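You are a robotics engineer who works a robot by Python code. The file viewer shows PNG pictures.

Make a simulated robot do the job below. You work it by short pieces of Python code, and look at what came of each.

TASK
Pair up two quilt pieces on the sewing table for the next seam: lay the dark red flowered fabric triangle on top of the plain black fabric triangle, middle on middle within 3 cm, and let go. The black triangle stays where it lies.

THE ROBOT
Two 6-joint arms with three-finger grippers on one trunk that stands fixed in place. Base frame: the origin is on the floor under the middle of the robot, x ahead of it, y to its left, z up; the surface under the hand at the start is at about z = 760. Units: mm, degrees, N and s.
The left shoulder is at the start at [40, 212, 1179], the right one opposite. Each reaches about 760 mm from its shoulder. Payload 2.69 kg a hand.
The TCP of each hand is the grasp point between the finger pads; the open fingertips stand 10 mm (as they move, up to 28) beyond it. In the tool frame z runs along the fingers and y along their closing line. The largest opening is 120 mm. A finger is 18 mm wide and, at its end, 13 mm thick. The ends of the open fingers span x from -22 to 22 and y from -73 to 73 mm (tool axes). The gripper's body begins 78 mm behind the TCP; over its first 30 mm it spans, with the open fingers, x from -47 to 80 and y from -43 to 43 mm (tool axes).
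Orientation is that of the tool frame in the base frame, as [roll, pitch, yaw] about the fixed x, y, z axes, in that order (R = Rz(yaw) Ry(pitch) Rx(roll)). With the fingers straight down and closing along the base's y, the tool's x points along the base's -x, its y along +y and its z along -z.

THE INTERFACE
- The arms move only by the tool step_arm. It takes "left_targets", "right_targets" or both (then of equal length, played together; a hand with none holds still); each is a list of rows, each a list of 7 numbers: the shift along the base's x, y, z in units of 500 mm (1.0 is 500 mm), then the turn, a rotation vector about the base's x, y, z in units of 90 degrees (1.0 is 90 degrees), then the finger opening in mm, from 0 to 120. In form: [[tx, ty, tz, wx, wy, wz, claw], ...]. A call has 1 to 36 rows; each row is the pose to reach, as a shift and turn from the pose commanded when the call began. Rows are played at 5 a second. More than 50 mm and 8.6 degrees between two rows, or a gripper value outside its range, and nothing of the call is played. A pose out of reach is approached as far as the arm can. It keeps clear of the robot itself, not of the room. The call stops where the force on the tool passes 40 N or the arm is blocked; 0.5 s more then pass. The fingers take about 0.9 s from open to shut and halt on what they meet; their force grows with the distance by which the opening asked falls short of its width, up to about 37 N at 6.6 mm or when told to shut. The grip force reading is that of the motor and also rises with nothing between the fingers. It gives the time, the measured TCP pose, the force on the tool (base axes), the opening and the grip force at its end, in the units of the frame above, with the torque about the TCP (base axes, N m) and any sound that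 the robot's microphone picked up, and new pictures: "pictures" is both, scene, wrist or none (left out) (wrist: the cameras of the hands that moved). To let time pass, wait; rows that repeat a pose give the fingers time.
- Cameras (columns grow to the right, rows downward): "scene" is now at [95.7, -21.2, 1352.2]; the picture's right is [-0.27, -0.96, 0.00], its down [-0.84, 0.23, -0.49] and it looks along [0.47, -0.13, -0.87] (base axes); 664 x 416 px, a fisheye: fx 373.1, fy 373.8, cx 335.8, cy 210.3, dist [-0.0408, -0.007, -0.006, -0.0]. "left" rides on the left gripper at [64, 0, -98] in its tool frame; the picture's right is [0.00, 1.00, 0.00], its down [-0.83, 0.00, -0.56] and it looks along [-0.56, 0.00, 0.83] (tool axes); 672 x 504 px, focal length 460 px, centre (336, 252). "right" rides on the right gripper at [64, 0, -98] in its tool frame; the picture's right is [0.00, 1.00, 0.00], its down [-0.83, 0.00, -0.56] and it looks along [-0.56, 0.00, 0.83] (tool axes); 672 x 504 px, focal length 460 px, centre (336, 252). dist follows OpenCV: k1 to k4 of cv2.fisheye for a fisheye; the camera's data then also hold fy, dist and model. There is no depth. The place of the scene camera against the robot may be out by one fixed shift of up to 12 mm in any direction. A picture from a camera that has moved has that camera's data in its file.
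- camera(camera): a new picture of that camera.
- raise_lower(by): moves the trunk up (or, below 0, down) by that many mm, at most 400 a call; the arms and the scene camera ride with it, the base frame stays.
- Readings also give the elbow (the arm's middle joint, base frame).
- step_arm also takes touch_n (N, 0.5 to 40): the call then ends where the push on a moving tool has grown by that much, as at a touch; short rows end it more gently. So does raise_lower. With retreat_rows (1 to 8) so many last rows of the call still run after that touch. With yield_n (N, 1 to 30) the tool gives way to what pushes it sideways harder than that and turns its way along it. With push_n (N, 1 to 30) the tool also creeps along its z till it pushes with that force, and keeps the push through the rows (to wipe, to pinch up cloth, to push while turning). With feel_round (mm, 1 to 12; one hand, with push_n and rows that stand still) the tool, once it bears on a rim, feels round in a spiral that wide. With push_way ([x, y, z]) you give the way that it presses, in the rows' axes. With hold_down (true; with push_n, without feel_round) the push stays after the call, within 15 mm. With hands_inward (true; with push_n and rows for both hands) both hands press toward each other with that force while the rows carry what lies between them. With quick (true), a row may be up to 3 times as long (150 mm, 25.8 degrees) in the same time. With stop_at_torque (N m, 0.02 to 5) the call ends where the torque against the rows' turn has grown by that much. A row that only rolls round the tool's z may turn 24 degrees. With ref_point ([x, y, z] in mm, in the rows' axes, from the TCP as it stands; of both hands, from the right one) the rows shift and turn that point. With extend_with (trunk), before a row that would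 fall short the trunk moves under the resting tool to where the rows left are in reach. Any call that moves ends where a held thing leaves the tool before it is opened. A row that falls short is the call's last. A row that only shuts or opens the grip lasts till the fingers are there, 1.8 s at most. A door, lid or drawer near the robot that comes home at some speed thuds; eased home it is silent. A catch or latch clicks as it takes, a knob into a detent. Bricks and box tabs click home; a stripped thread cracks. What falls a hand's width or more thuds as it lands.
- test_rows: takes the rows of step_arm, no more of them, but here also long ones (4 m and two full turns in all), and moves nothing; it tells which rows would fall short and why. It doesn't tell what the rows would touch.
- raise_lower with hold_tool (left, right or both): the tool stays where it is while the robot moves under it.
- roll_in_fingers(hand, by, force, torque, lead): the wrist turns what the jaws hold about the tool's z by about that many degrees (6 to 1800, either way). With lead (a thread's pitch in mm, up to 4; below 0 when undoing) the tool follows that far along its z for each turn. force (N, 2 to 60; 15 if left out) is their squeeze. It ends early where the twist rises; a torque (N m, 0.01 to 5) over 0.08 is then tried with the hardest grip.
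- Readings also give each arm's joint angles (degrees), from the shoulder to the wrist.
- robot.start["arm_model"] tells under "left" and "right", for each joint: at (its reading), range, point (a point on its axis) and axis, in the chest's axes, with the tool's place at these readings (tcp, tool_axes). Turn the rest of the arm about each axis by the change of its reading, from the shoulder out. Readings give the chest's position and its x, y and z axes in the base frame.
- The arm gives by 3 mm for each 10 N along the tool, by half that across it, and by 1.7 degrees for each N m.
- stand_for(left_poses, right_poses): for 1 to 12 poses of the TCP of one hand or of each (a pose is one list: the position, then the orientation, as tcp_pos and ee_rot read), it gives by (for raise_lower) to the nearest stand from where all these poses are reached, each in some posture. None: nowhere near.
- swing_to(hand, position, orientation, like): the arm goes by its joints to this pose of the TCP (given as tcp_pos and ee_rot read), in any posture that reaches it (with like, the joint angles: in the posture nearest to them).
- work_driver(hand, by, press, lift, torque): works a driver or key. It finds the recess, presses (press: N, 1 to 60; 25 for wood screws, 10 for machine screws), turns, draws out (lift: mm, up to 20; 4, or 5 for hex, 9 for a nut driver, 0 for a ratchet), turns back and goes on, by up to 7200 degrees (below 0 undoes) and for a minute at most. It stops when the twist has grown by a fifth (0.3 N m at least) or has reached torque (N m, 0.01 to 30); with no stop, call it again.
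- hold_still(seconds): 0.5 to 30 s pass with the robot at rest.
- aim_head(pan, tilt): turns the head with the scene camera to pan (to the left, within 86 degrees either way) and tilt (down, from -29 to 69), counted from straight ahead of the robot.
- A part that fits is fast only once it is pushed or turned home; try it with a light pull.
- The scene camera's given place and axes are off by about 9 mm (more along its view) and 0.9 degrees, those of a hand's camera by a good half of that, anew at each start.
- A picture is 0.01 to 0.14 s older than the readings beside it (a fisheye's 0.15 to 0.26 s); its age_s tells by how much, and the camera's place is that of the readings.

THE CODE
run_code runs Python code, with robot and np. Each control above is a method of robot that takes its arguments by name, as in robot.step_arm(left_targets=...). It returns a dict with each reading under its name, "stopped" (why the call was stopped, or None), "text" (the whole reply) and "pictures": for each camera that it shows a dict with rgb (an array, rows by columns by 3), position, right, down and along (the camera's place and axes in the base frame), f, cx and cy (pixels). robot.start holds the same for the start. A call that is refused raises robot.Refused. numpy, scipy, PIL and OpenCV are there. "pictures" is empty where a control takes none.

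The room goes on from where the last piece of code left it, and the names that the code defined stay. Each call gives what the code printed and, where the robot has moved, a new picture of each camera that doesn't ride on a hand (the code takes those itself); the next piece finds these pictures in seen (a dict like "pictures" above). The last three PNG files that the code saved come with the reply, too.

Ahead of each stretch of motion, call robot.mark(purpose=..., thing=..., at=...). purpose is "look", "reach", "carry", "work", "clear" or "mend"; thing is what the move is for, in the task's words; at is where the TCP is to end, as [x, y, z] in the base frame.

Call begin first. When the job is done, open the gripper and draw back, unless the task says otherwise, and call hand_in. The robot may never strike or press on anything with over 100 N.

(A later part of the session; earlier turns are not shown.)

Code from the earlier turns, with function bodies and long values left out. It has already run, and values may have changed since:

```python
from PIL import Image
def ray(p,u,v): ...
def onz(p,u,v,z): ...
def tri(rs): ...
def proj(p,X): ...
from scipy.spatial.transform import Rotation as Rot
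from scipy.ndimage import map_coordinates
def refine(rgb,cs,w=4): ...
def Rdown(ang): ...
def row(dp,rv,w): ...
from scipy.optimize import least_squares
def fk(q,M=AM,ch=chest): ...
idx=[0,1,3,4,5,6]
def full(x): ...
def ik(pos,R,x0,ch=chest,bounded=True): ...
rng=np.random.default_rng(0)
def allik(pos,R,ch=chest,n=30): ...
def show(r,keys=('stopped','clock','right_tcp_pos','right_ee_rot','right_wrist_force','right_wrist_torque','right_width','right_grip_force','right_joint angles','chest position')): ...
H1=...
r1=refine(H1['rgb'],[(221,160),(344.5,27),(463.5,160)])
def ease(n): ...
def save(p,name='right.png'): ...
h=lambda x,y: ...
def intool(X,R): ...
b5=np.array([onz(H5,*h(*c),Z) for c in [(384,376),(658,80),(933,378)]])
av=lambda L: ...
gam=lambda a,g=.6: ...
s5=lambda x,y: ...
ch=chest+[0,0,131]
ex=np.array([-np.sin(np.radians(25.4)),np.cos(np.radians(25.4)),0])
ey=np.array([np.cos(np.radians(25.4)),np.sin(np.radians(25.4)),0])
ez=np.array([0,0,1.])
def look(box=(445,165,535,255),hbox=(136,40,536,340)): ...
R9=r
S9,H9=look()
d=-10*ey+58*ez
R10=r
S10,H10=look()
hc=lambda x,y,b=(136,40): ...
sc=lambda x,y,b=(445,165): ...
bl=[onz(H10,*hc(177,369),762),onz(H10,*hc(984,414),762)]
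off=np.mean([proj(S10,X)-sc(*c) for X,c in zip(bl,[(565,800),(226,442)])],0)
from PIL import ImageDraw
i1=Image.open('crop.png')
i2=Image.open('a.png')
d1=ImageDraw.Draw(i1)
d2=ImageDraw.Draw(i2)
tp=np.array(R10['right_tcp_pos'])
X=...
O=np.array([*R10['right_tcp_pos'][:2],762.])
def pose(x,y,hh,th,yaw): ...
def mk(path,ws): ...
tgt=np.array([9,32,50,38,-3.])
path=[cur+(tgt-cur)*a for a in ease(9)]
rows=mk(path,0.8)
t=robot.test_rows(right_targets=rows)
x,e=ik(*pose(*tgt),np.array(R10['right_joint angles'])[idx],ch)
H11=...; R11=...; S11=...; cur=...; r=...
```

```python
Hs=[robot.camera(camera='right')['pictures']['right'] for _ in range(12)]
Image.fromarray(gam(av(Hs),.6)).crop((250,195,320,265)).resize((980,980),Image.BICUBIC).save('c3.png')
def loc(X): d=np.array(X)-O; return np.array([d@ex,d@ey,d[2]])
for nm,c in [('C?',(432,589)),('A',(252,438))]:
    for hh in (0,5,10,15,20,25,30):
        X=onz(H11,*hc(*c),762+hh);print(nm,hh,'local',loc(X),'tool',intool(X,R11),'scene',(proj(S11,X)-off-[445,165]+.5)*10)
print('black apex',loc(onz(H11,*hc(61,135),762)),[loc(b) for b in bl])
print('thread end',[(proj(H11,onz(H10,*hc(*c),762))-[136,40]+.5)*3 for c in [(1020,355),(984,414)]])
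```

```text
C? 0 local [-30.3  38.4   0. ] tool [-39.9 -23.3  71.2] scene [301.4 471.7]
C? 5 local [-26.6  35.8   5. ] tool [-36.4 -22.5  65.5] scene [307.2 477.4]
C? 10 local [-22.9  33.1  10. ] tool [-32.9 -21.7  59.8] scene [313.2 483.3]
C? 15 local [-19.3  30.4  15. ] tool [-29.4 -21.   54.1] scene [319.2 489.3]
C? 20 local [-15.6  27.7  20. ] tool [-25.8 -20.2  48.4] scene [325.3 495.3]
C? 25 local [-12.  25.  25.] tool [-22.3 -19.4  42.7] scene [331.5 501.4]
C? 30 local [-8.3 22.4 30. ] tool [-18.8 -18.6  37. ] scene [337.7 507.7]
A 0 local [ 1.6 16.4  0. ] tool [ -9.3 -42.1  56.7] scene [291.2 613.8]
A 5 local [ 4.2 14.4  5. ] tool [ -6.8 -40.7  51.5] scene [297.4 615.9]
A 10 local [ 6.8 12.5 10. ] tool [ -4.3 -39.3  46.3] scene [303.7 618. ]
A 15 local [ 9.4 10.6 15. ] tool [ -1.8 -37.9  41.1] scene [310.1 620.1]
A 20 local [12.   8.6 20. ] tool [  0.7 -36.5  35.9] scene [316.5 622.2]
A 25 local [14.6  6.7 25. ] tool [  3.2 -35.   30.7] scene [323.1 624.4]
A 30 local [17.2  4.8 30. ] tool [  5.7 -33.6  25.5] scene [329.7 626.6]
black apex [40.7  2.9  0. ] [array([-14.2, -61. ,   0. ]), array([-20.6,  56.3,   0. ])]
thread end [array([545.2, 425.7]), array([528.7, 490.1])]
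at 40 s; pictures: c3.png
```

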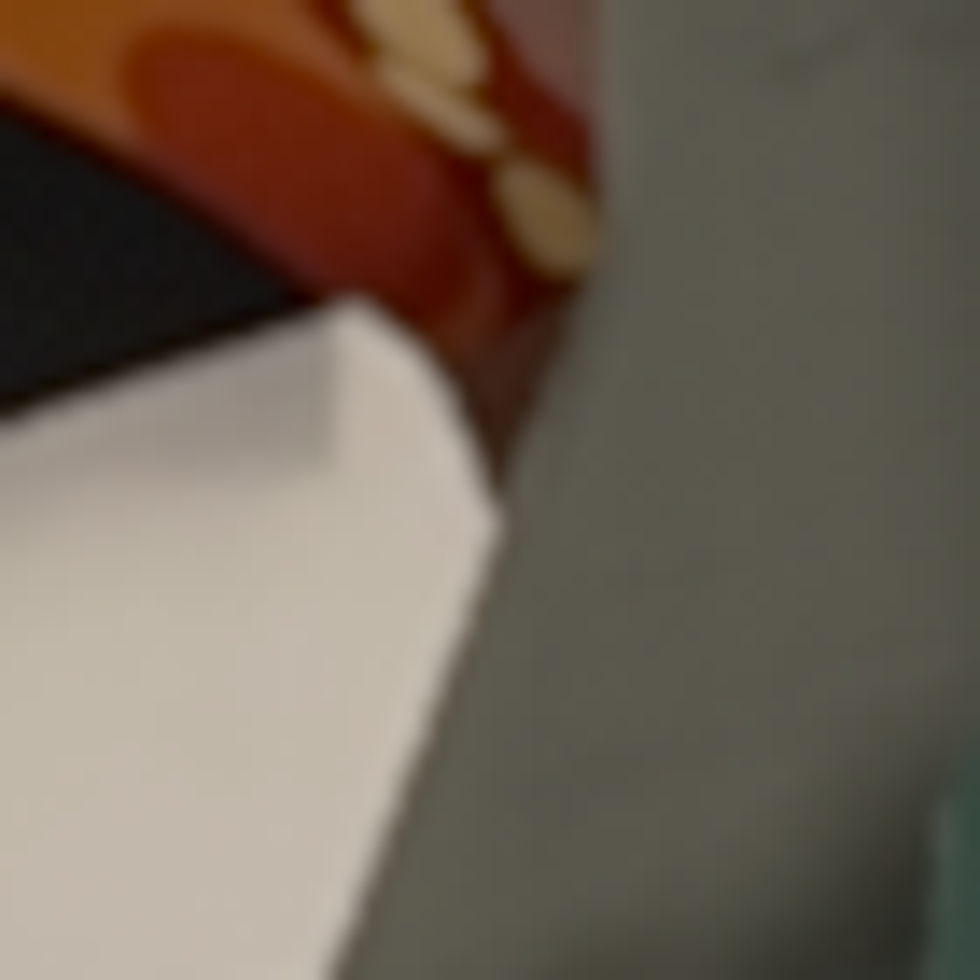

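```python
S11,H11=look()
Image.fromarray(gam(S11['avg'],.6)).crop((460,195,495,230)).resize((980,980),Image.BICUBIC).save('c3.png')
```

```text
at 40 s; pictures: crop.png, a.png, c3.png
```

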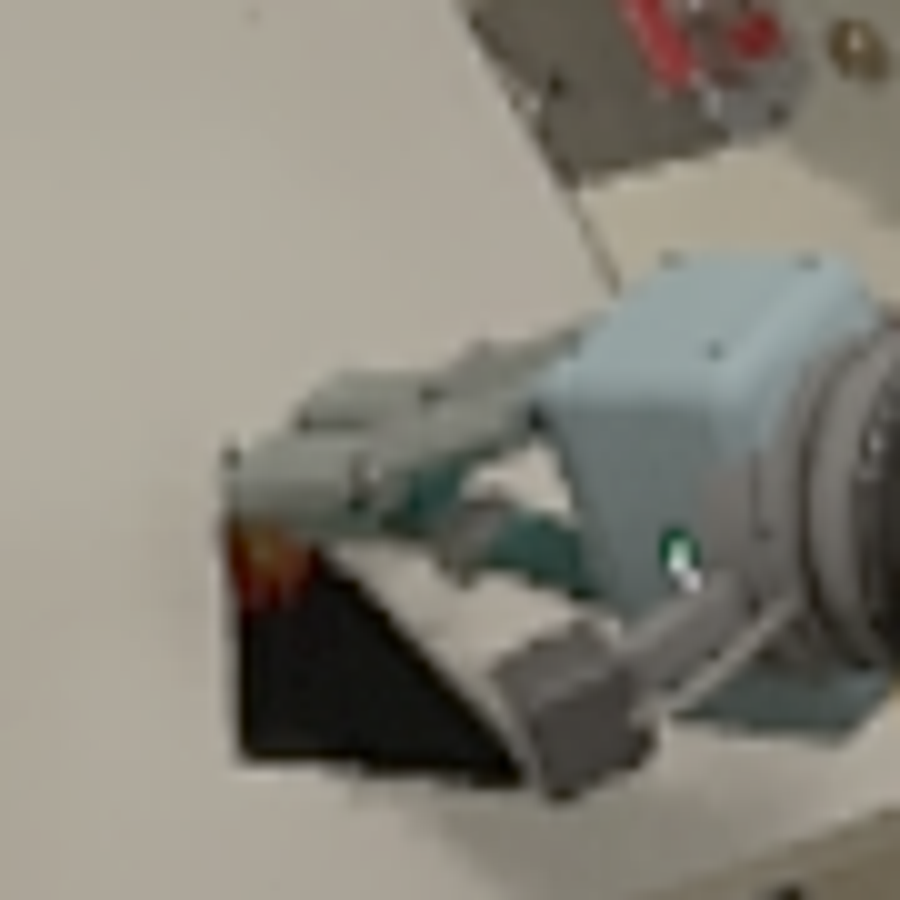

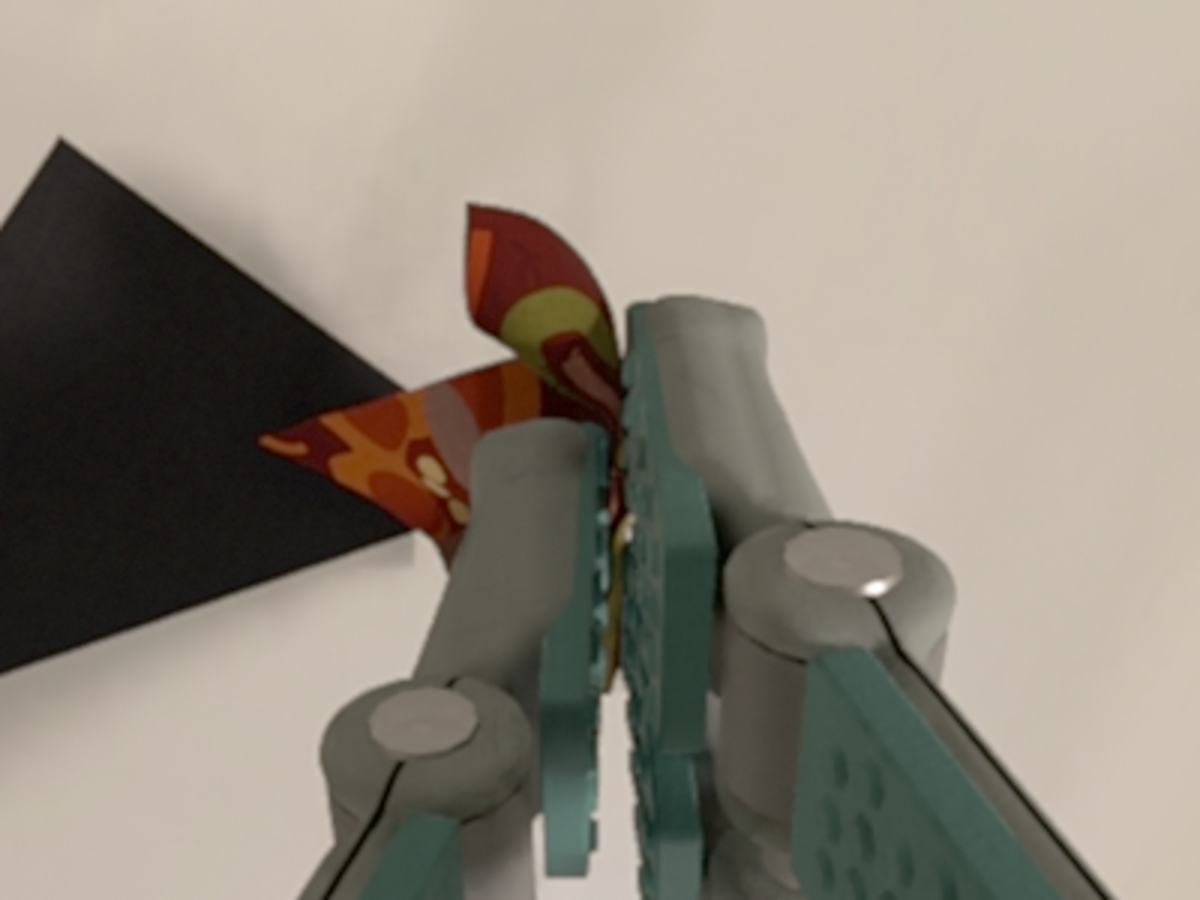

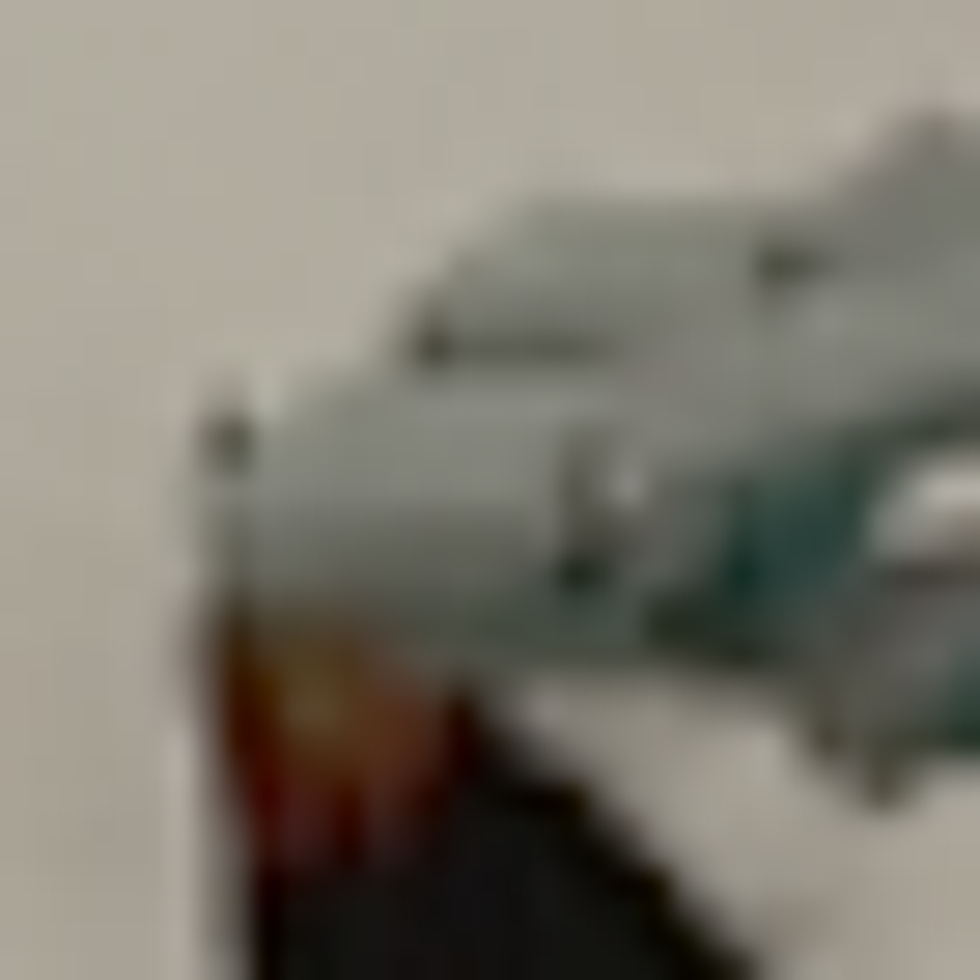

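```python
from scipy.ndimage import gaussian_filter
T1=np.array([onz(H1,*c,762) for c in r1]);eu=(T1[2]-T1[0]);eu/=np.linalg.norm(eu);ev=T1[1]-T1[0]-((T1[1]-T1[0])@eu)*eu;ev/=np.linalg.norm(ev)
def mat(x,y): X=onz(H1,210+(x+.5)/5-.5,15+(y+.5)/5-.5,762)-T1[0];return [X@eu,X@ev,0]
def pv(p,X): X=X-p['position'];c=np.c_[X@p['right'],X@p['down'],X@p['along']];return np.c_[p['cx']+p['f']*c[:,0]/c[:,2],p['cy']+p['f']*c[:,1]/c[:,2]]
def samp(im,uv): return np.stack([map_coordinates(im[...,k],[uv[:,1],uv[:,0]],order=1) for k in range(2)],1)
def fitA(H,R,pts,umax=22):
    M=np.array([mat(*a) for a,b in pts]);U=np.array([hc(*b) for a,b in pts])
    Gd=np.array([[u,v,0] for u in np.arange(3,umax,.4) for v in np.arange(.9,u-1.2,.4)])
    ref=samp(H1['rgb'].astype(float),pv(H1,T1[0]+Gd[:,:1]*eu+Gd[:,1:2]*ev));im=gaussian_filter(H['avg'],(.6,.6,0))
    out=[]
    for k in range(8):
        x0=np.r_[rng.normal(0,1.2,3),onz(H,*U[0],R['right_tcp_pos'][2]-55)]
        f=lambda x:(pv(H,Rot.from_rotvec(x[:3]).apply(M)+x[3:])-U).ravel()
        x=least_squares(f,x0).x
        def g(x):
            c=samp(im,pv(H,Rot.from_rotvec(x[:3]).apply(Gd)+x[3:]));res=[]
            for j in range(2):
                A=np.c_[c[:,j],c[:,j]*Gd[:,0],np.ones(len(c))];res.append(A@np.linalg.lstsq(A,ref[:,j],rcond=None)[0]-ref[:,j])
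            return np.r_[np.concatenate(res),10*f(x)]
        q=least_squares(g,x,x_scale=[.03]*3+[1]*3,diff_step=1e-4)
        out.append((round(float(np.sqrt(np.mean(q.fun**2))),2),intool(q.x[3:],R),loc(q.x[3:])))
    for o in sorted(out,key=lambda o:o[0])[:8:2]:print(o)
fl=[(57,725),(141,640),(160,725),(305,603),(270,503),(205,572)]
print('lying');fitA(H9,R9,list(zip(fl,[(208,686),(287,612),(305,662),(438,573),(410,487),(350,552)])))
print('hang');fitA(H10,R10,list(zip(fl,[(317,530),(358,496),(385,545),(457,513),(432,446),(393,470)])))
print('lean');fitA(H11,R11,list(zip(fl,[(255,438),(317,416),(332,478),(430,468),(420,387),(365,402)])))
```

```text
lying
(7.04, array([-22.9, -42. ,  22.4]), array([-22.8, -32. ,   7.4]))
(7.04, array([-22.9, -42. ,  22.4]), array([-22.8, -32. ,   7.4]))
(7.35, array([-26. , -43.1,  26.8]), array([-25.9, -33.1,   3. ]))
(7.35, array([-25.7, -43. ,  26.5]), array([-25.6, -33. ,   3.3]))
hang
(6.18, array([-24.5, -37.1,  60.2]), array([-24.2, -37.2,  29.1]))
(6.18, array([-24.5, -37.1,  60.2]), array([-24.2, -37.2,  29.1]))
(7.23, array([-31.7, -39. ,  73.3]), array([-31.4, -39.1,  16. ]))
(7.23, array([-31.6, -39. ,  73.2]), array([-31.3, -39.1,  16.1]))
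lean
(5.89, array([ -6.9, -40. ,  51.4]), array([ 4.1, 15. ,  5.5]))
(6.41, array([-11.2, -41.2,  60.1]), array([-0.5, 19.1, -2.1]))
(6.62, array([  3.6, -34.6,  29.6]), array([15. ,  6.4, 26.1]))
(6.62, array([  3.6, -34.6,  29.6]), array([15. ,  6.4, 26.1]))
at 40 s; pictures: none, as the robot has not moved
```

```python
from scipy.interpolate import PchipInterpolator
W=np.array([cur,[10,42,41.5,22,-3],[10,36,37,13,-3],[10,26,33,3,-3],[10,14,29,-4,-3],[10,3,24,-6,-3]])
ts=np.array([0,5,7.5,10,12.5,16.])
f=PchipInterpolator(np.r_[-1,ts,17],np.vstack([W[0],W,W[-1]]))
path=f(np.arange(1,17));rows=mk(path,0.8)
t=robot.test_rows(right_targets=rows);print(t['text'])
if 'would fall short' not in t['text']:
    robot.mark(purpose='mend',thing='dark red flowered fabric triangle',at=pose(*path[-1])[0].tolist())
    r=robot.step_arm(right_targets=rows);show(r);R12=r;cur=path[-1];print(pose(*cur)[0])
    S12,H12=look(hbox=(136,40,576,340))
```

```text
every row is in reach
stopped None
clock 43.7
right_tcp_pos [361.6, -417.2, 812.2]
right_ee_rot [-174.3, -0.1, 112.5]
right_wrist_force [-0.5, 0.8, -0.2]
right_wrist_torque [-0.03, -0.02, 0.0]
right_width 1.7
right_grip_force 36.5
right_joint angles [19.8, 27.7, 0.0, 63.1, 22.9, -90.5, 55.4]
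chest position [0.1, -0.5, 1309.0]
[ 362.3 -419.3  813.8]
at 44 s; pictures: scene, crop.png, a.png
```

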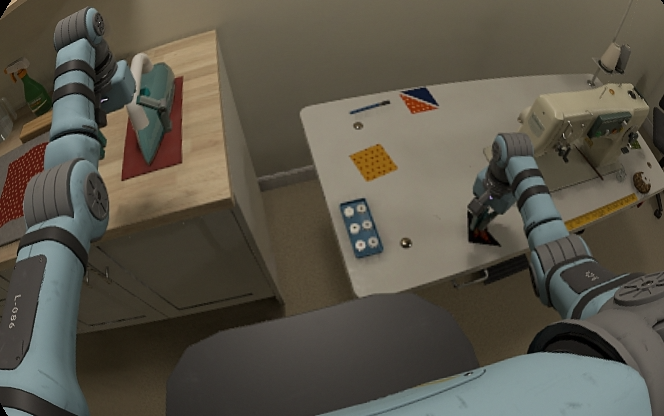

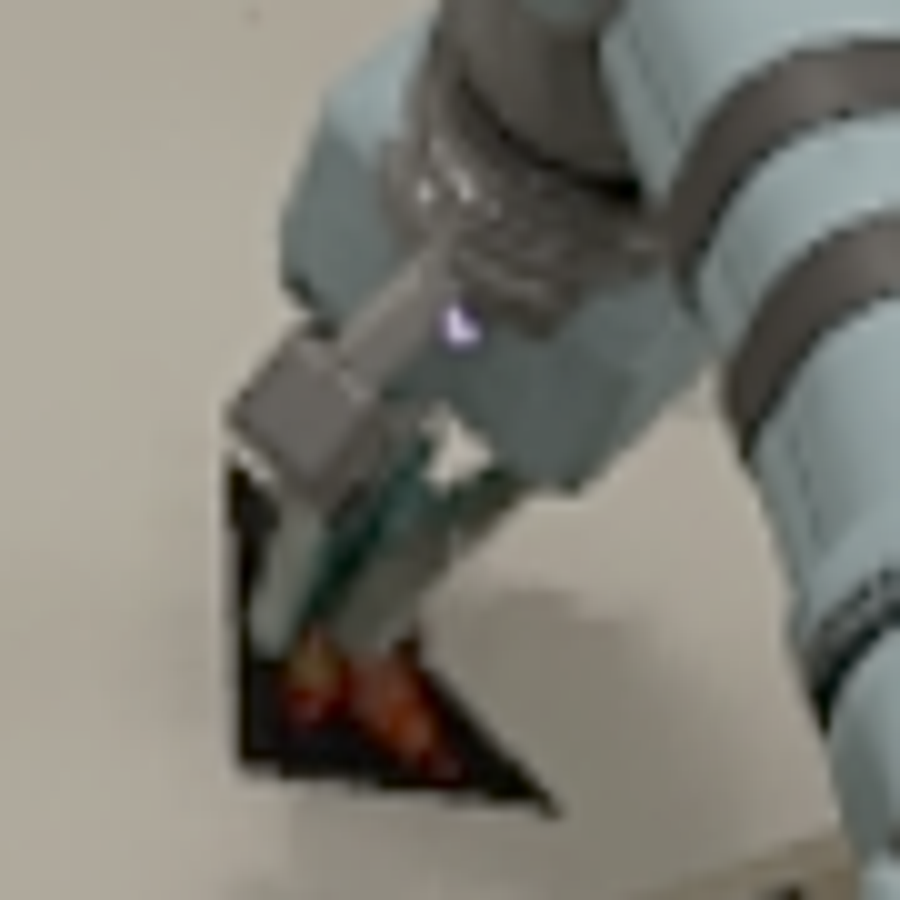

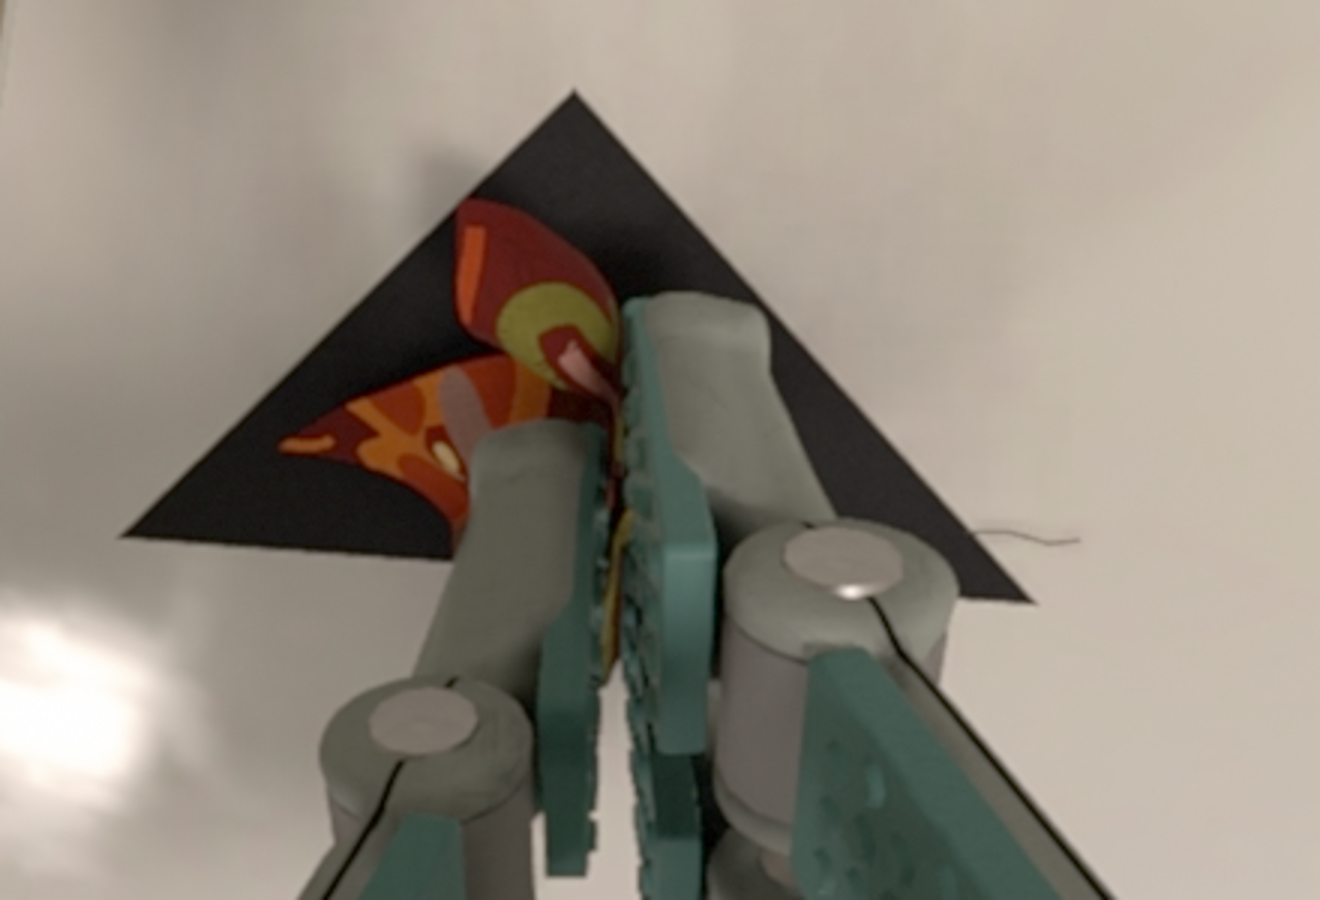

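```python
S12,H12=look(hbox=(136,40,576,340))
Image.fromarray(gam(H12['avg'],.5)).crop((290,140,400,290)).resize((880,1200),Image.BICUBIC).save('c3.png')
b12=np.array([onz(H12,*hc(*c),762) for c in [(117,537),(576,88),(1039,604)]])
print(np.array([loc(b) for b in b12]),b12.mean(0)-b5.mean(0),np.degrees(np.arctan2(*(b12[2]-b12[0])[1::-1])))
print('A tip',loc(onz(H12,*hc(275,448),763)))
i2=Image.open('a.png');d2=ImageDraw.Draw(i2)
for xx in (-10,-20,-30):
    for yy in range(-40,61,10):
        q=(proj(H12,O+xx*ex+yy*ey)-[136,40]+.5)*3
        d2.ellipse([q[0]-3,q[1]-3,q[0]+3,q[1]+3],fill='cyan');d2.text((q[0]+4,q[1]-12),f'{xx},{yy}',fill='cyan')
i2.save('a.png')
```

```text
[[ -9.7 -62.2   0. ]
 [ 43.7   0.4   0. ]
 [-17.9  54.3   0. ]] [-5.6  5.4  0. ] 21.370588189137774
A tip [  3.4 -38.5   1. ]
at 44 s; pictures: crop.png, c3.png, a.png
```

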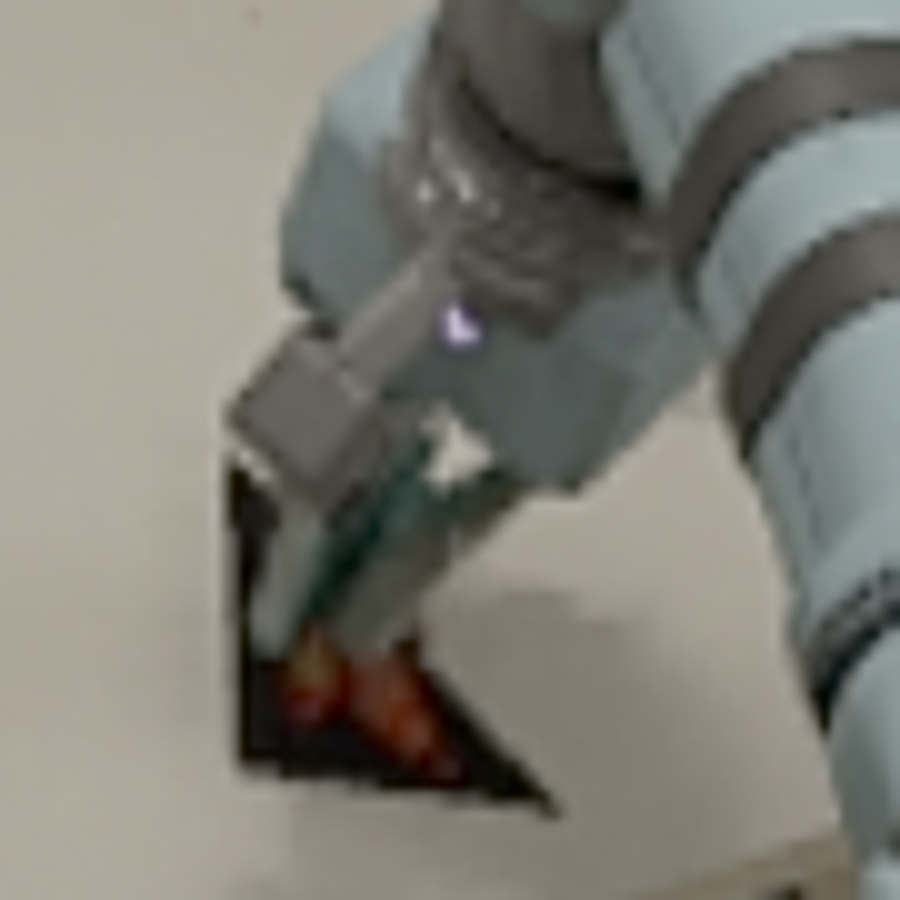

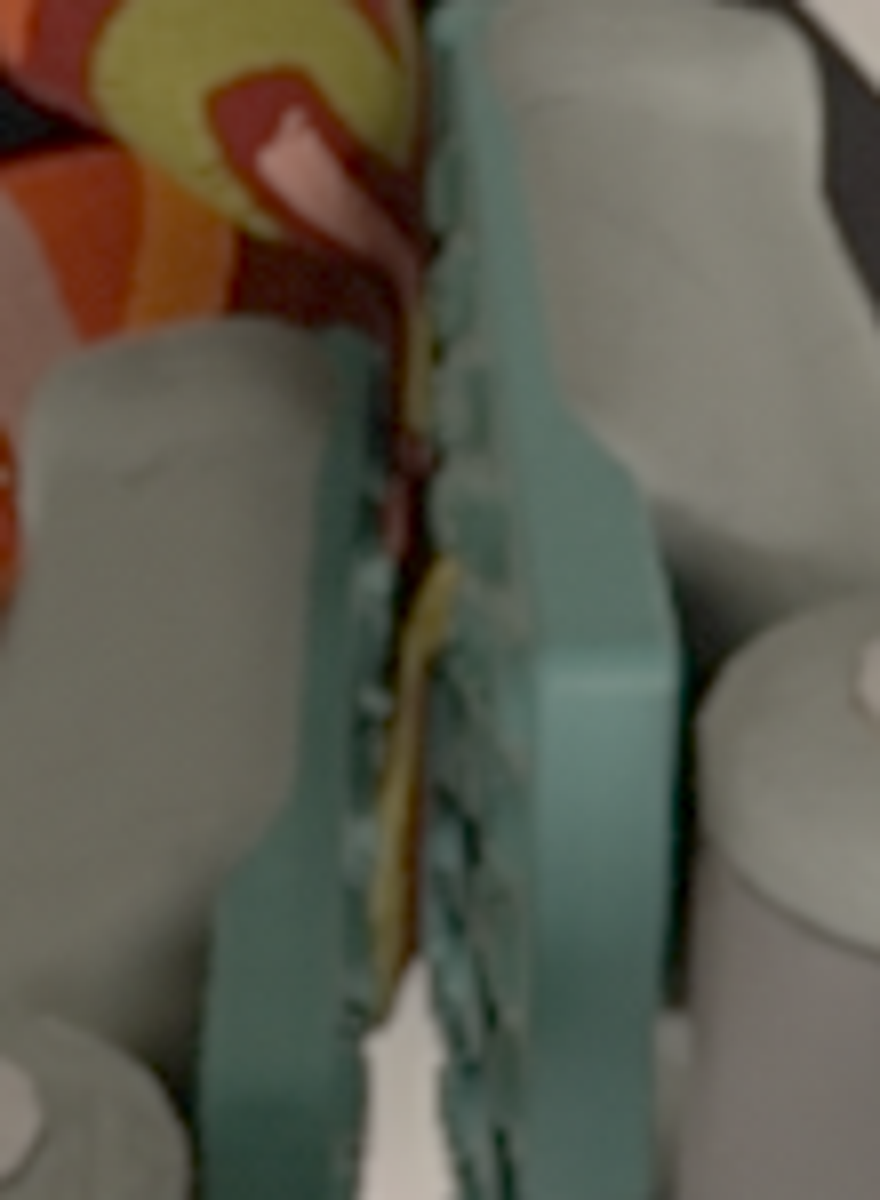

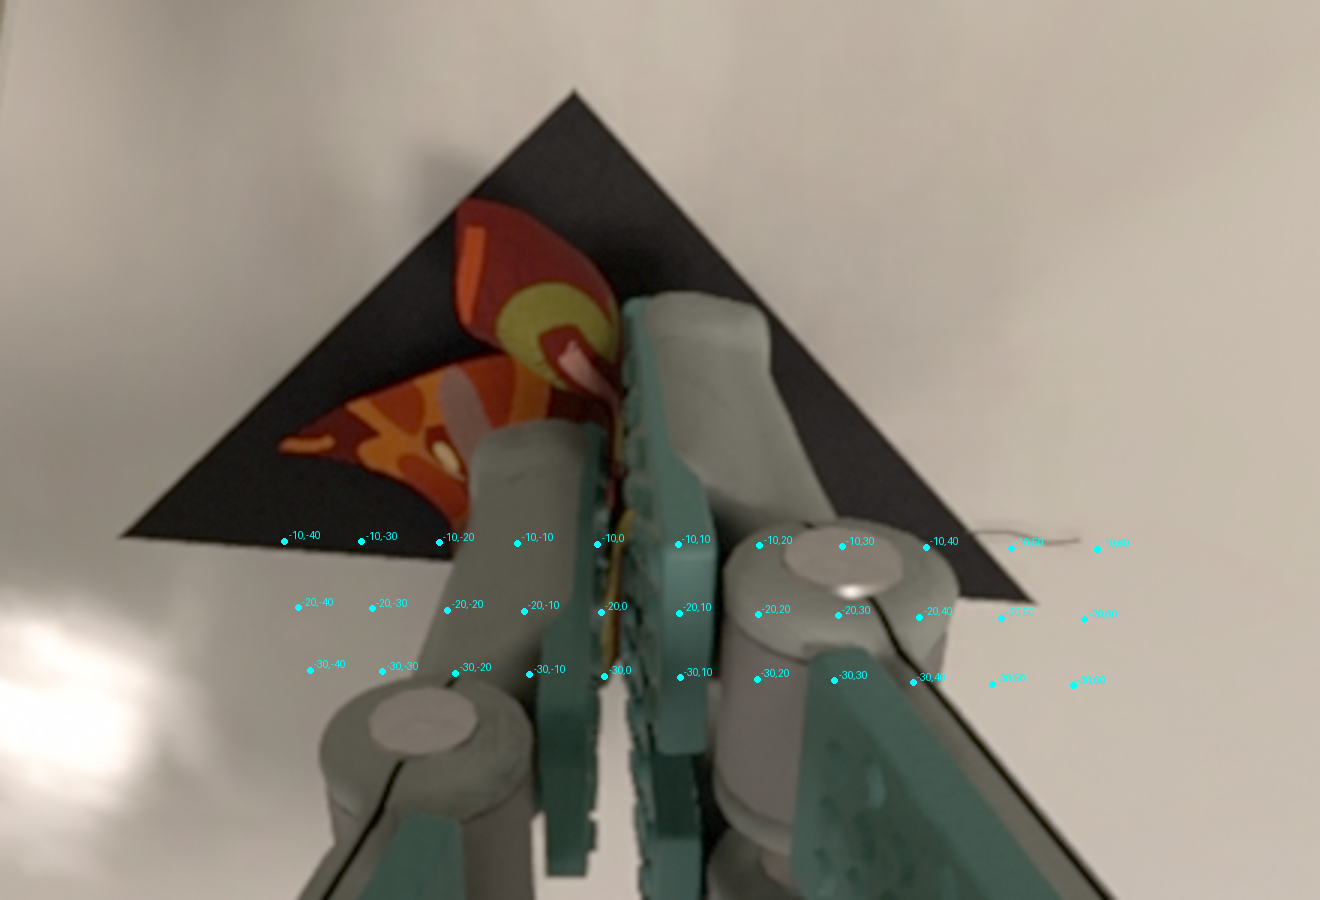

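```python
tgt=np.array([11,-4,5.5,0,-4.])
path=[cur+(tgt-cur)*a for a in ease(8)];rows=mk(path,0.8)
robot.mark(purpose='mend',thing='dark red flowered fabric triangle',at=pose(*tgt)[0].tolist())
r=robot.step_arm(right_targets=rows);show(r);R13=r;cur=tgt;print(pose(*cur)[0])
S13,H13=look(hbox=(136,40,576,340))
```

```text
stopped None
clock 45.5
right_tcp_pos [352.3, -422.5, 793.5]
right_ee_rot [180.0, -0.1, 111.6]
right_wrist_force [0.7, 0.5, 0.4]
right_wrist_torque [-0.01, -0.03, -0.04]
right_width 1.7
right_grip_force 36.9
right_joint angles [13.8, 30.2, 0.0, 65.4, 29.6, -82.3, 56.2]
chest position [0.1, -0.6, 1309.0]
[ 352.9 -422.5  795.5]
at 46 s; pictures: scene, crop.png, a.png
```

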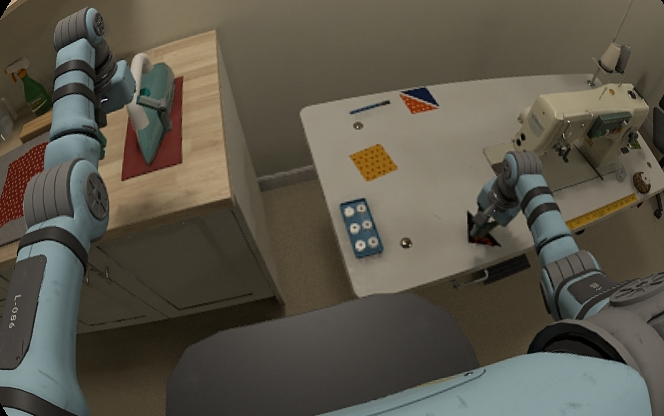

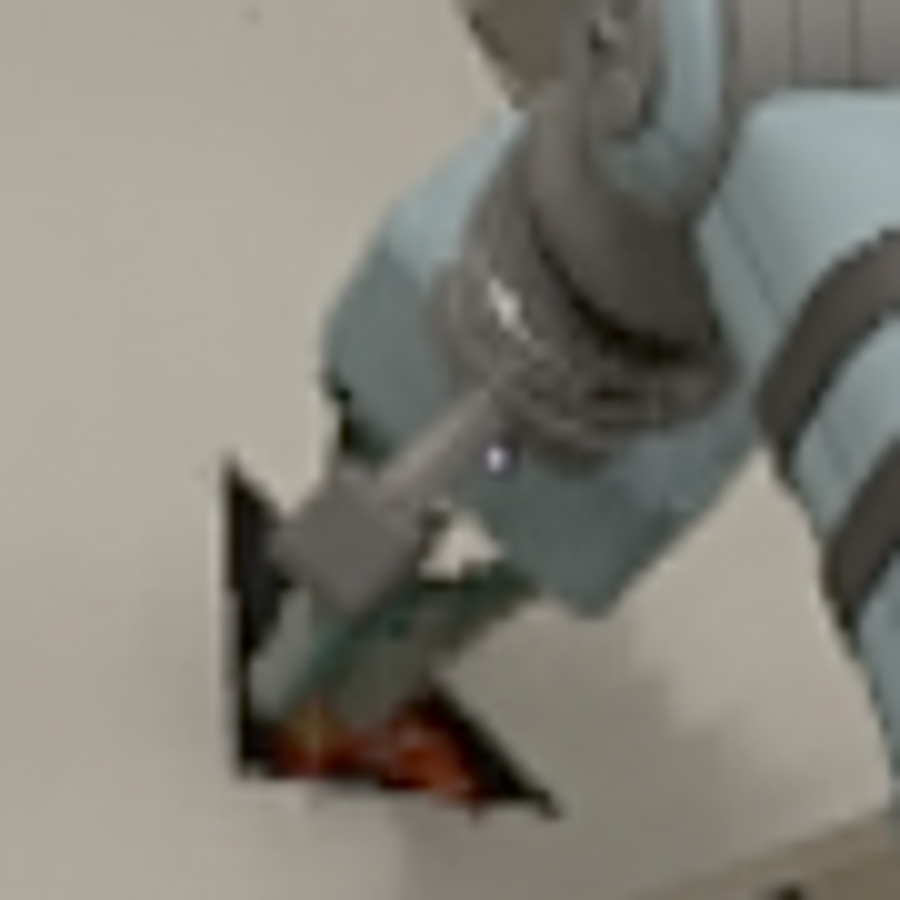

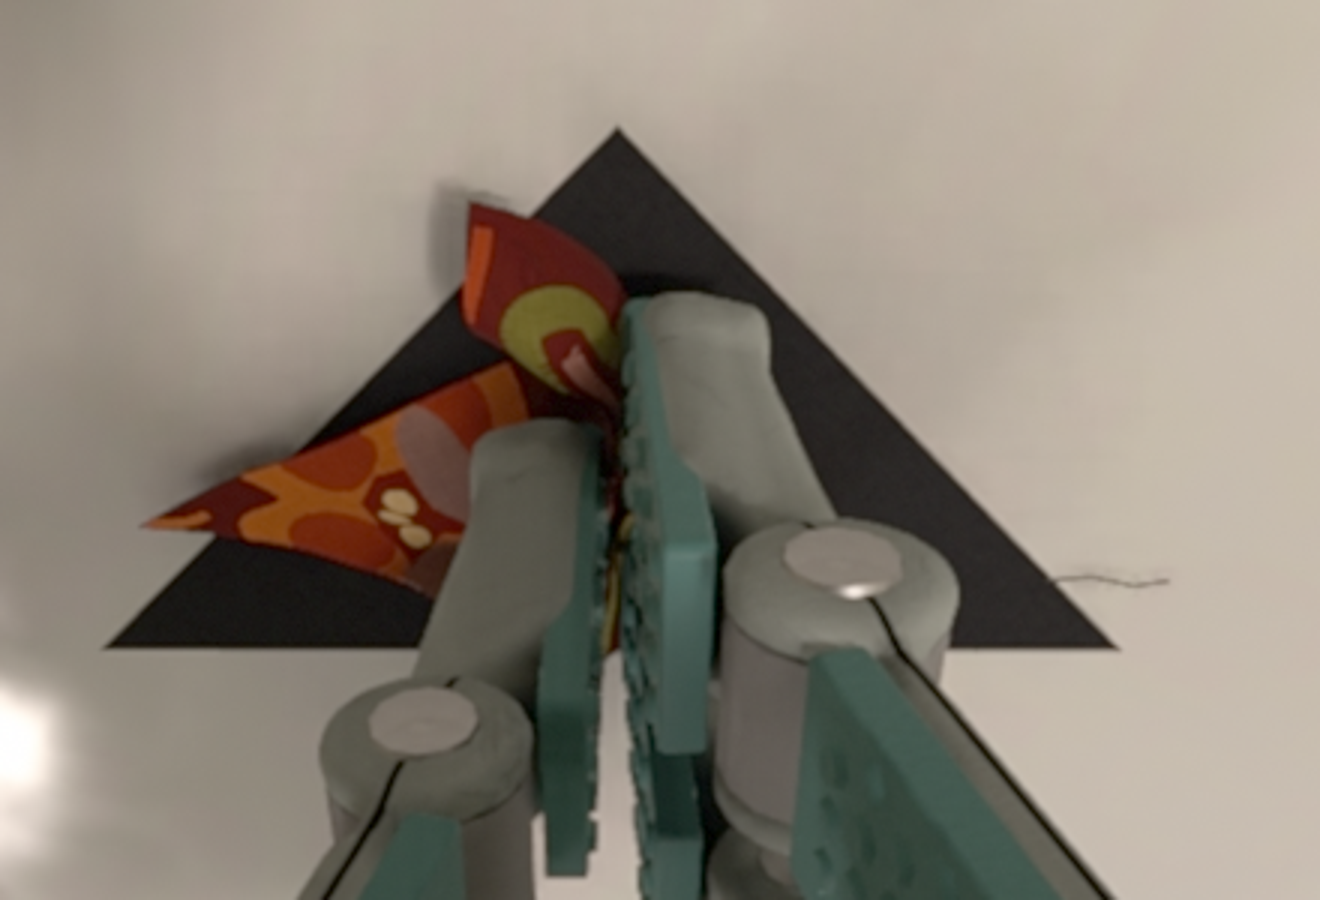

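```python
tgt=np.array([11,-1,5,0,-4.])
ws=[13,19,25,31,37,43,50]
path=[cur+(tgt-cur)*a for a in ease(7)];rows=mk(path,ws)
robot.mark(purpose='clear',thing='dark red flowered fabric triangle',at=pose(*tgt)[0].tolist())
r=robot.step_arm(right_targets=rows);show(r);R14=r;cur=tgt
S14,H14=look(hbox=(136,40,576,340))
```

```text
stopped None
clock 48.3
right_tcp_pos [354.7, -420.3, 793.0]
right_ee_rot [-179.9, -0.2, 111.6]
right_wrist_force [0.9, -0.8, 0.6]
right_wrist_torque [0.01, 0.01, 0.0]
right_width 49.8
right_grip_force 0.1
right_joint angles [14.4, 29.7, 0.0, 64.8, 29.0, -82.4, 56.1]
chest position [0.1, -0.5, 1309.0]
at 48 s; pictures: scene, crop.png, a.png
```

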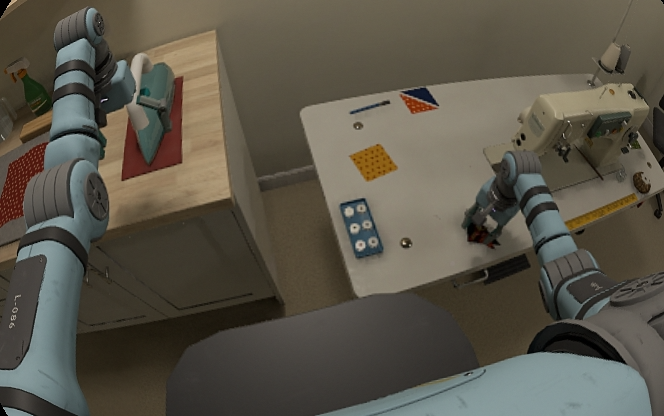

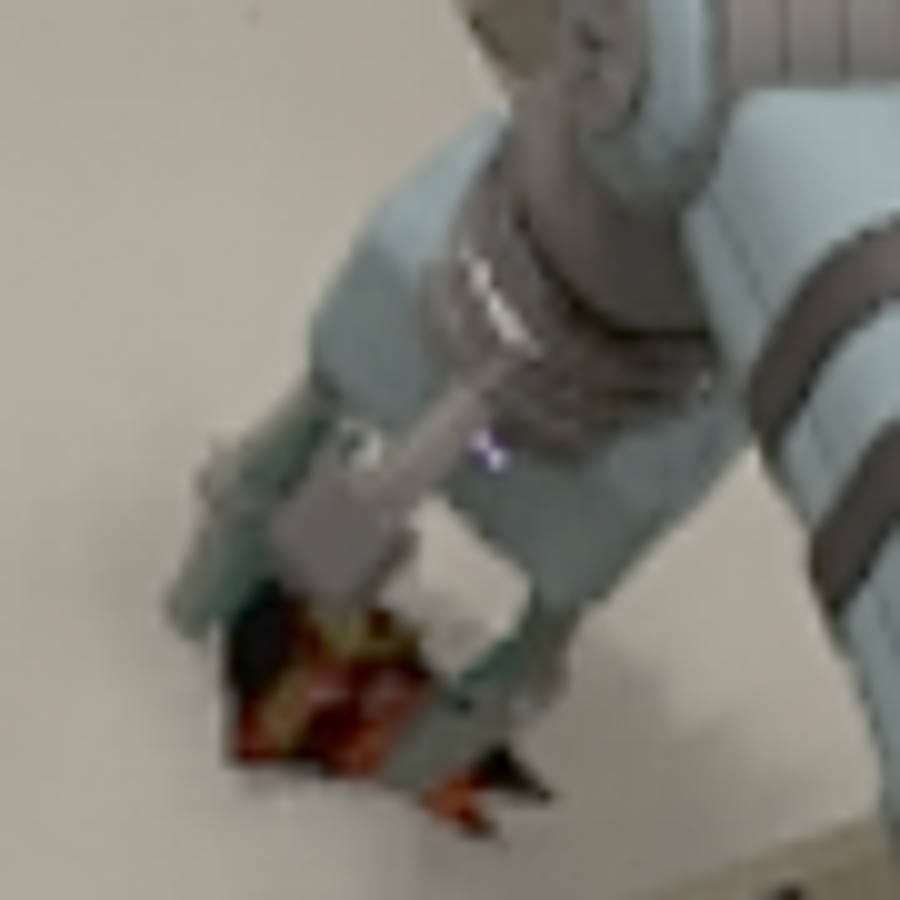

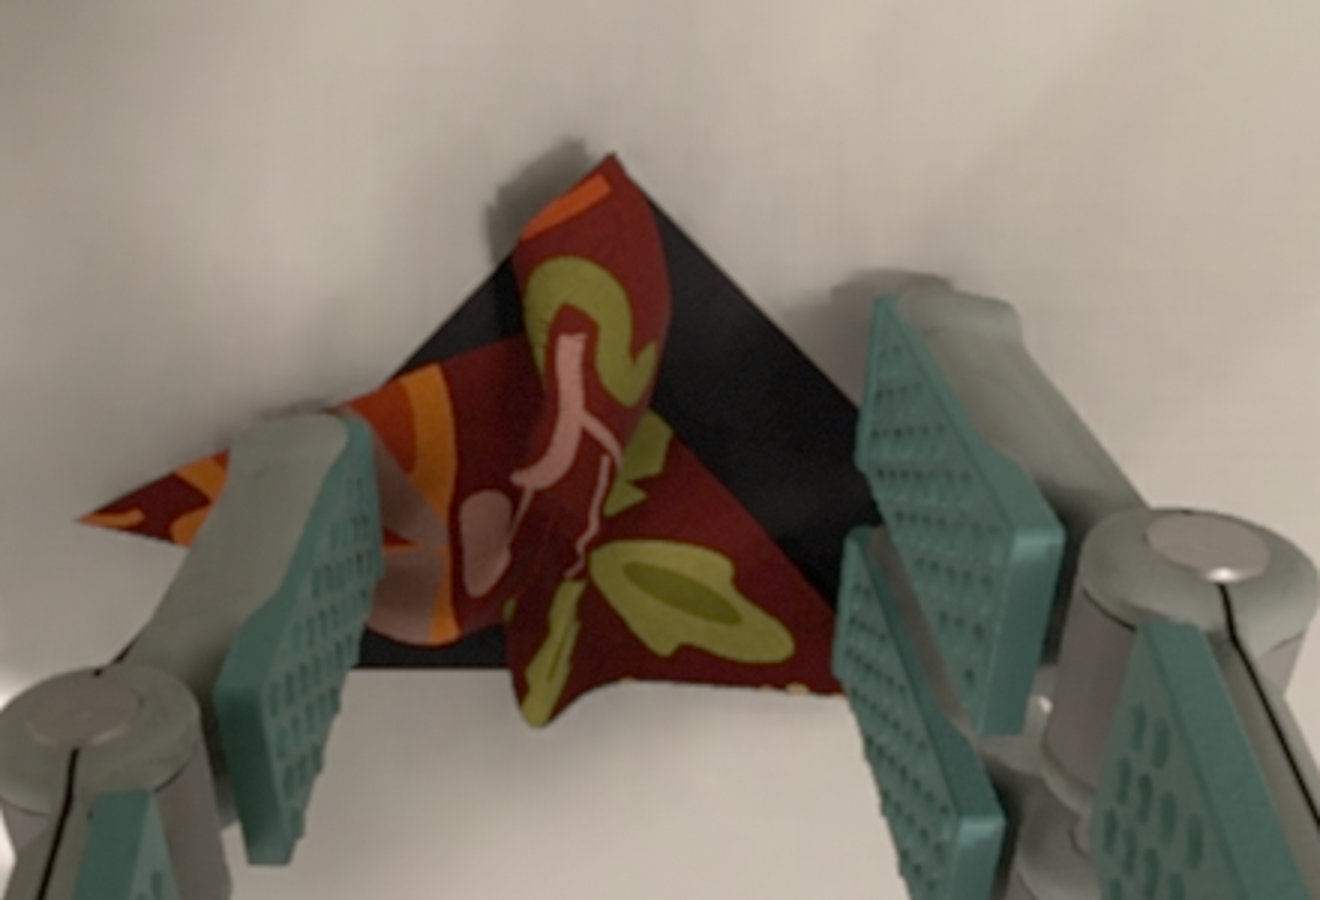

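```python
S14,H14=look(hbox=(136,40,576,340));Image.open('a.png').save('before.png')
tgt=np.array([11,-6,4,0,-4.])
robot.mark(purpose='mend',thing='dark red flowered fabric triangle',at=pose(11,-6,0,0,-4)[0].tolist())
path=[[11,-3,5,0,-4],[11,-5.5,4.7,0,-4],[11,-6,4,0,-4]]+[[11,-6,hh,0,-4] for hh in (3,2,1,0,-.7,-1.4,-2.1,-2.8,-3.5)]
ws=[45,39]+[39]*10
r=robot.step_arm(right_targets=mk(path,ws),touch_n=2);show(r);R15=r
print(fk(np.array(R14['right_joint angles']),ch=ch)[0],fk(np.array(r['right_joint angles']),ch=ch)[0])
S15,H15=look(hbox=(136,40,576,340))
```

```text
stopped stopped in row 9 (right hand): the force on the tool changed by as much as was asked; the commanded pose now lies on the row's line, as far along as the tool got
clock 50.6
right_tcp_pos [350.8, -422.2, 789.7]
right_ee_rot [-179.9, -0.2, 111.6]
right_wrist_force [-1.1, -0.5, 0.8]
right_wrist_torque [-0.02, 0.03, 0.04]
right_width 39.1
right_grip_force 0.0
right_joint angles [13.8, 30.1, 0.0, 64.4, 29.5, -81.5, 55.8]
chest position [-0.0, -0.4, 1308.9]
[ 356.  -419.3  794. ] [ 352.1 -422.8  790.7]
at 51 s; pictures: scene, before.png, crop.png, a.png
```

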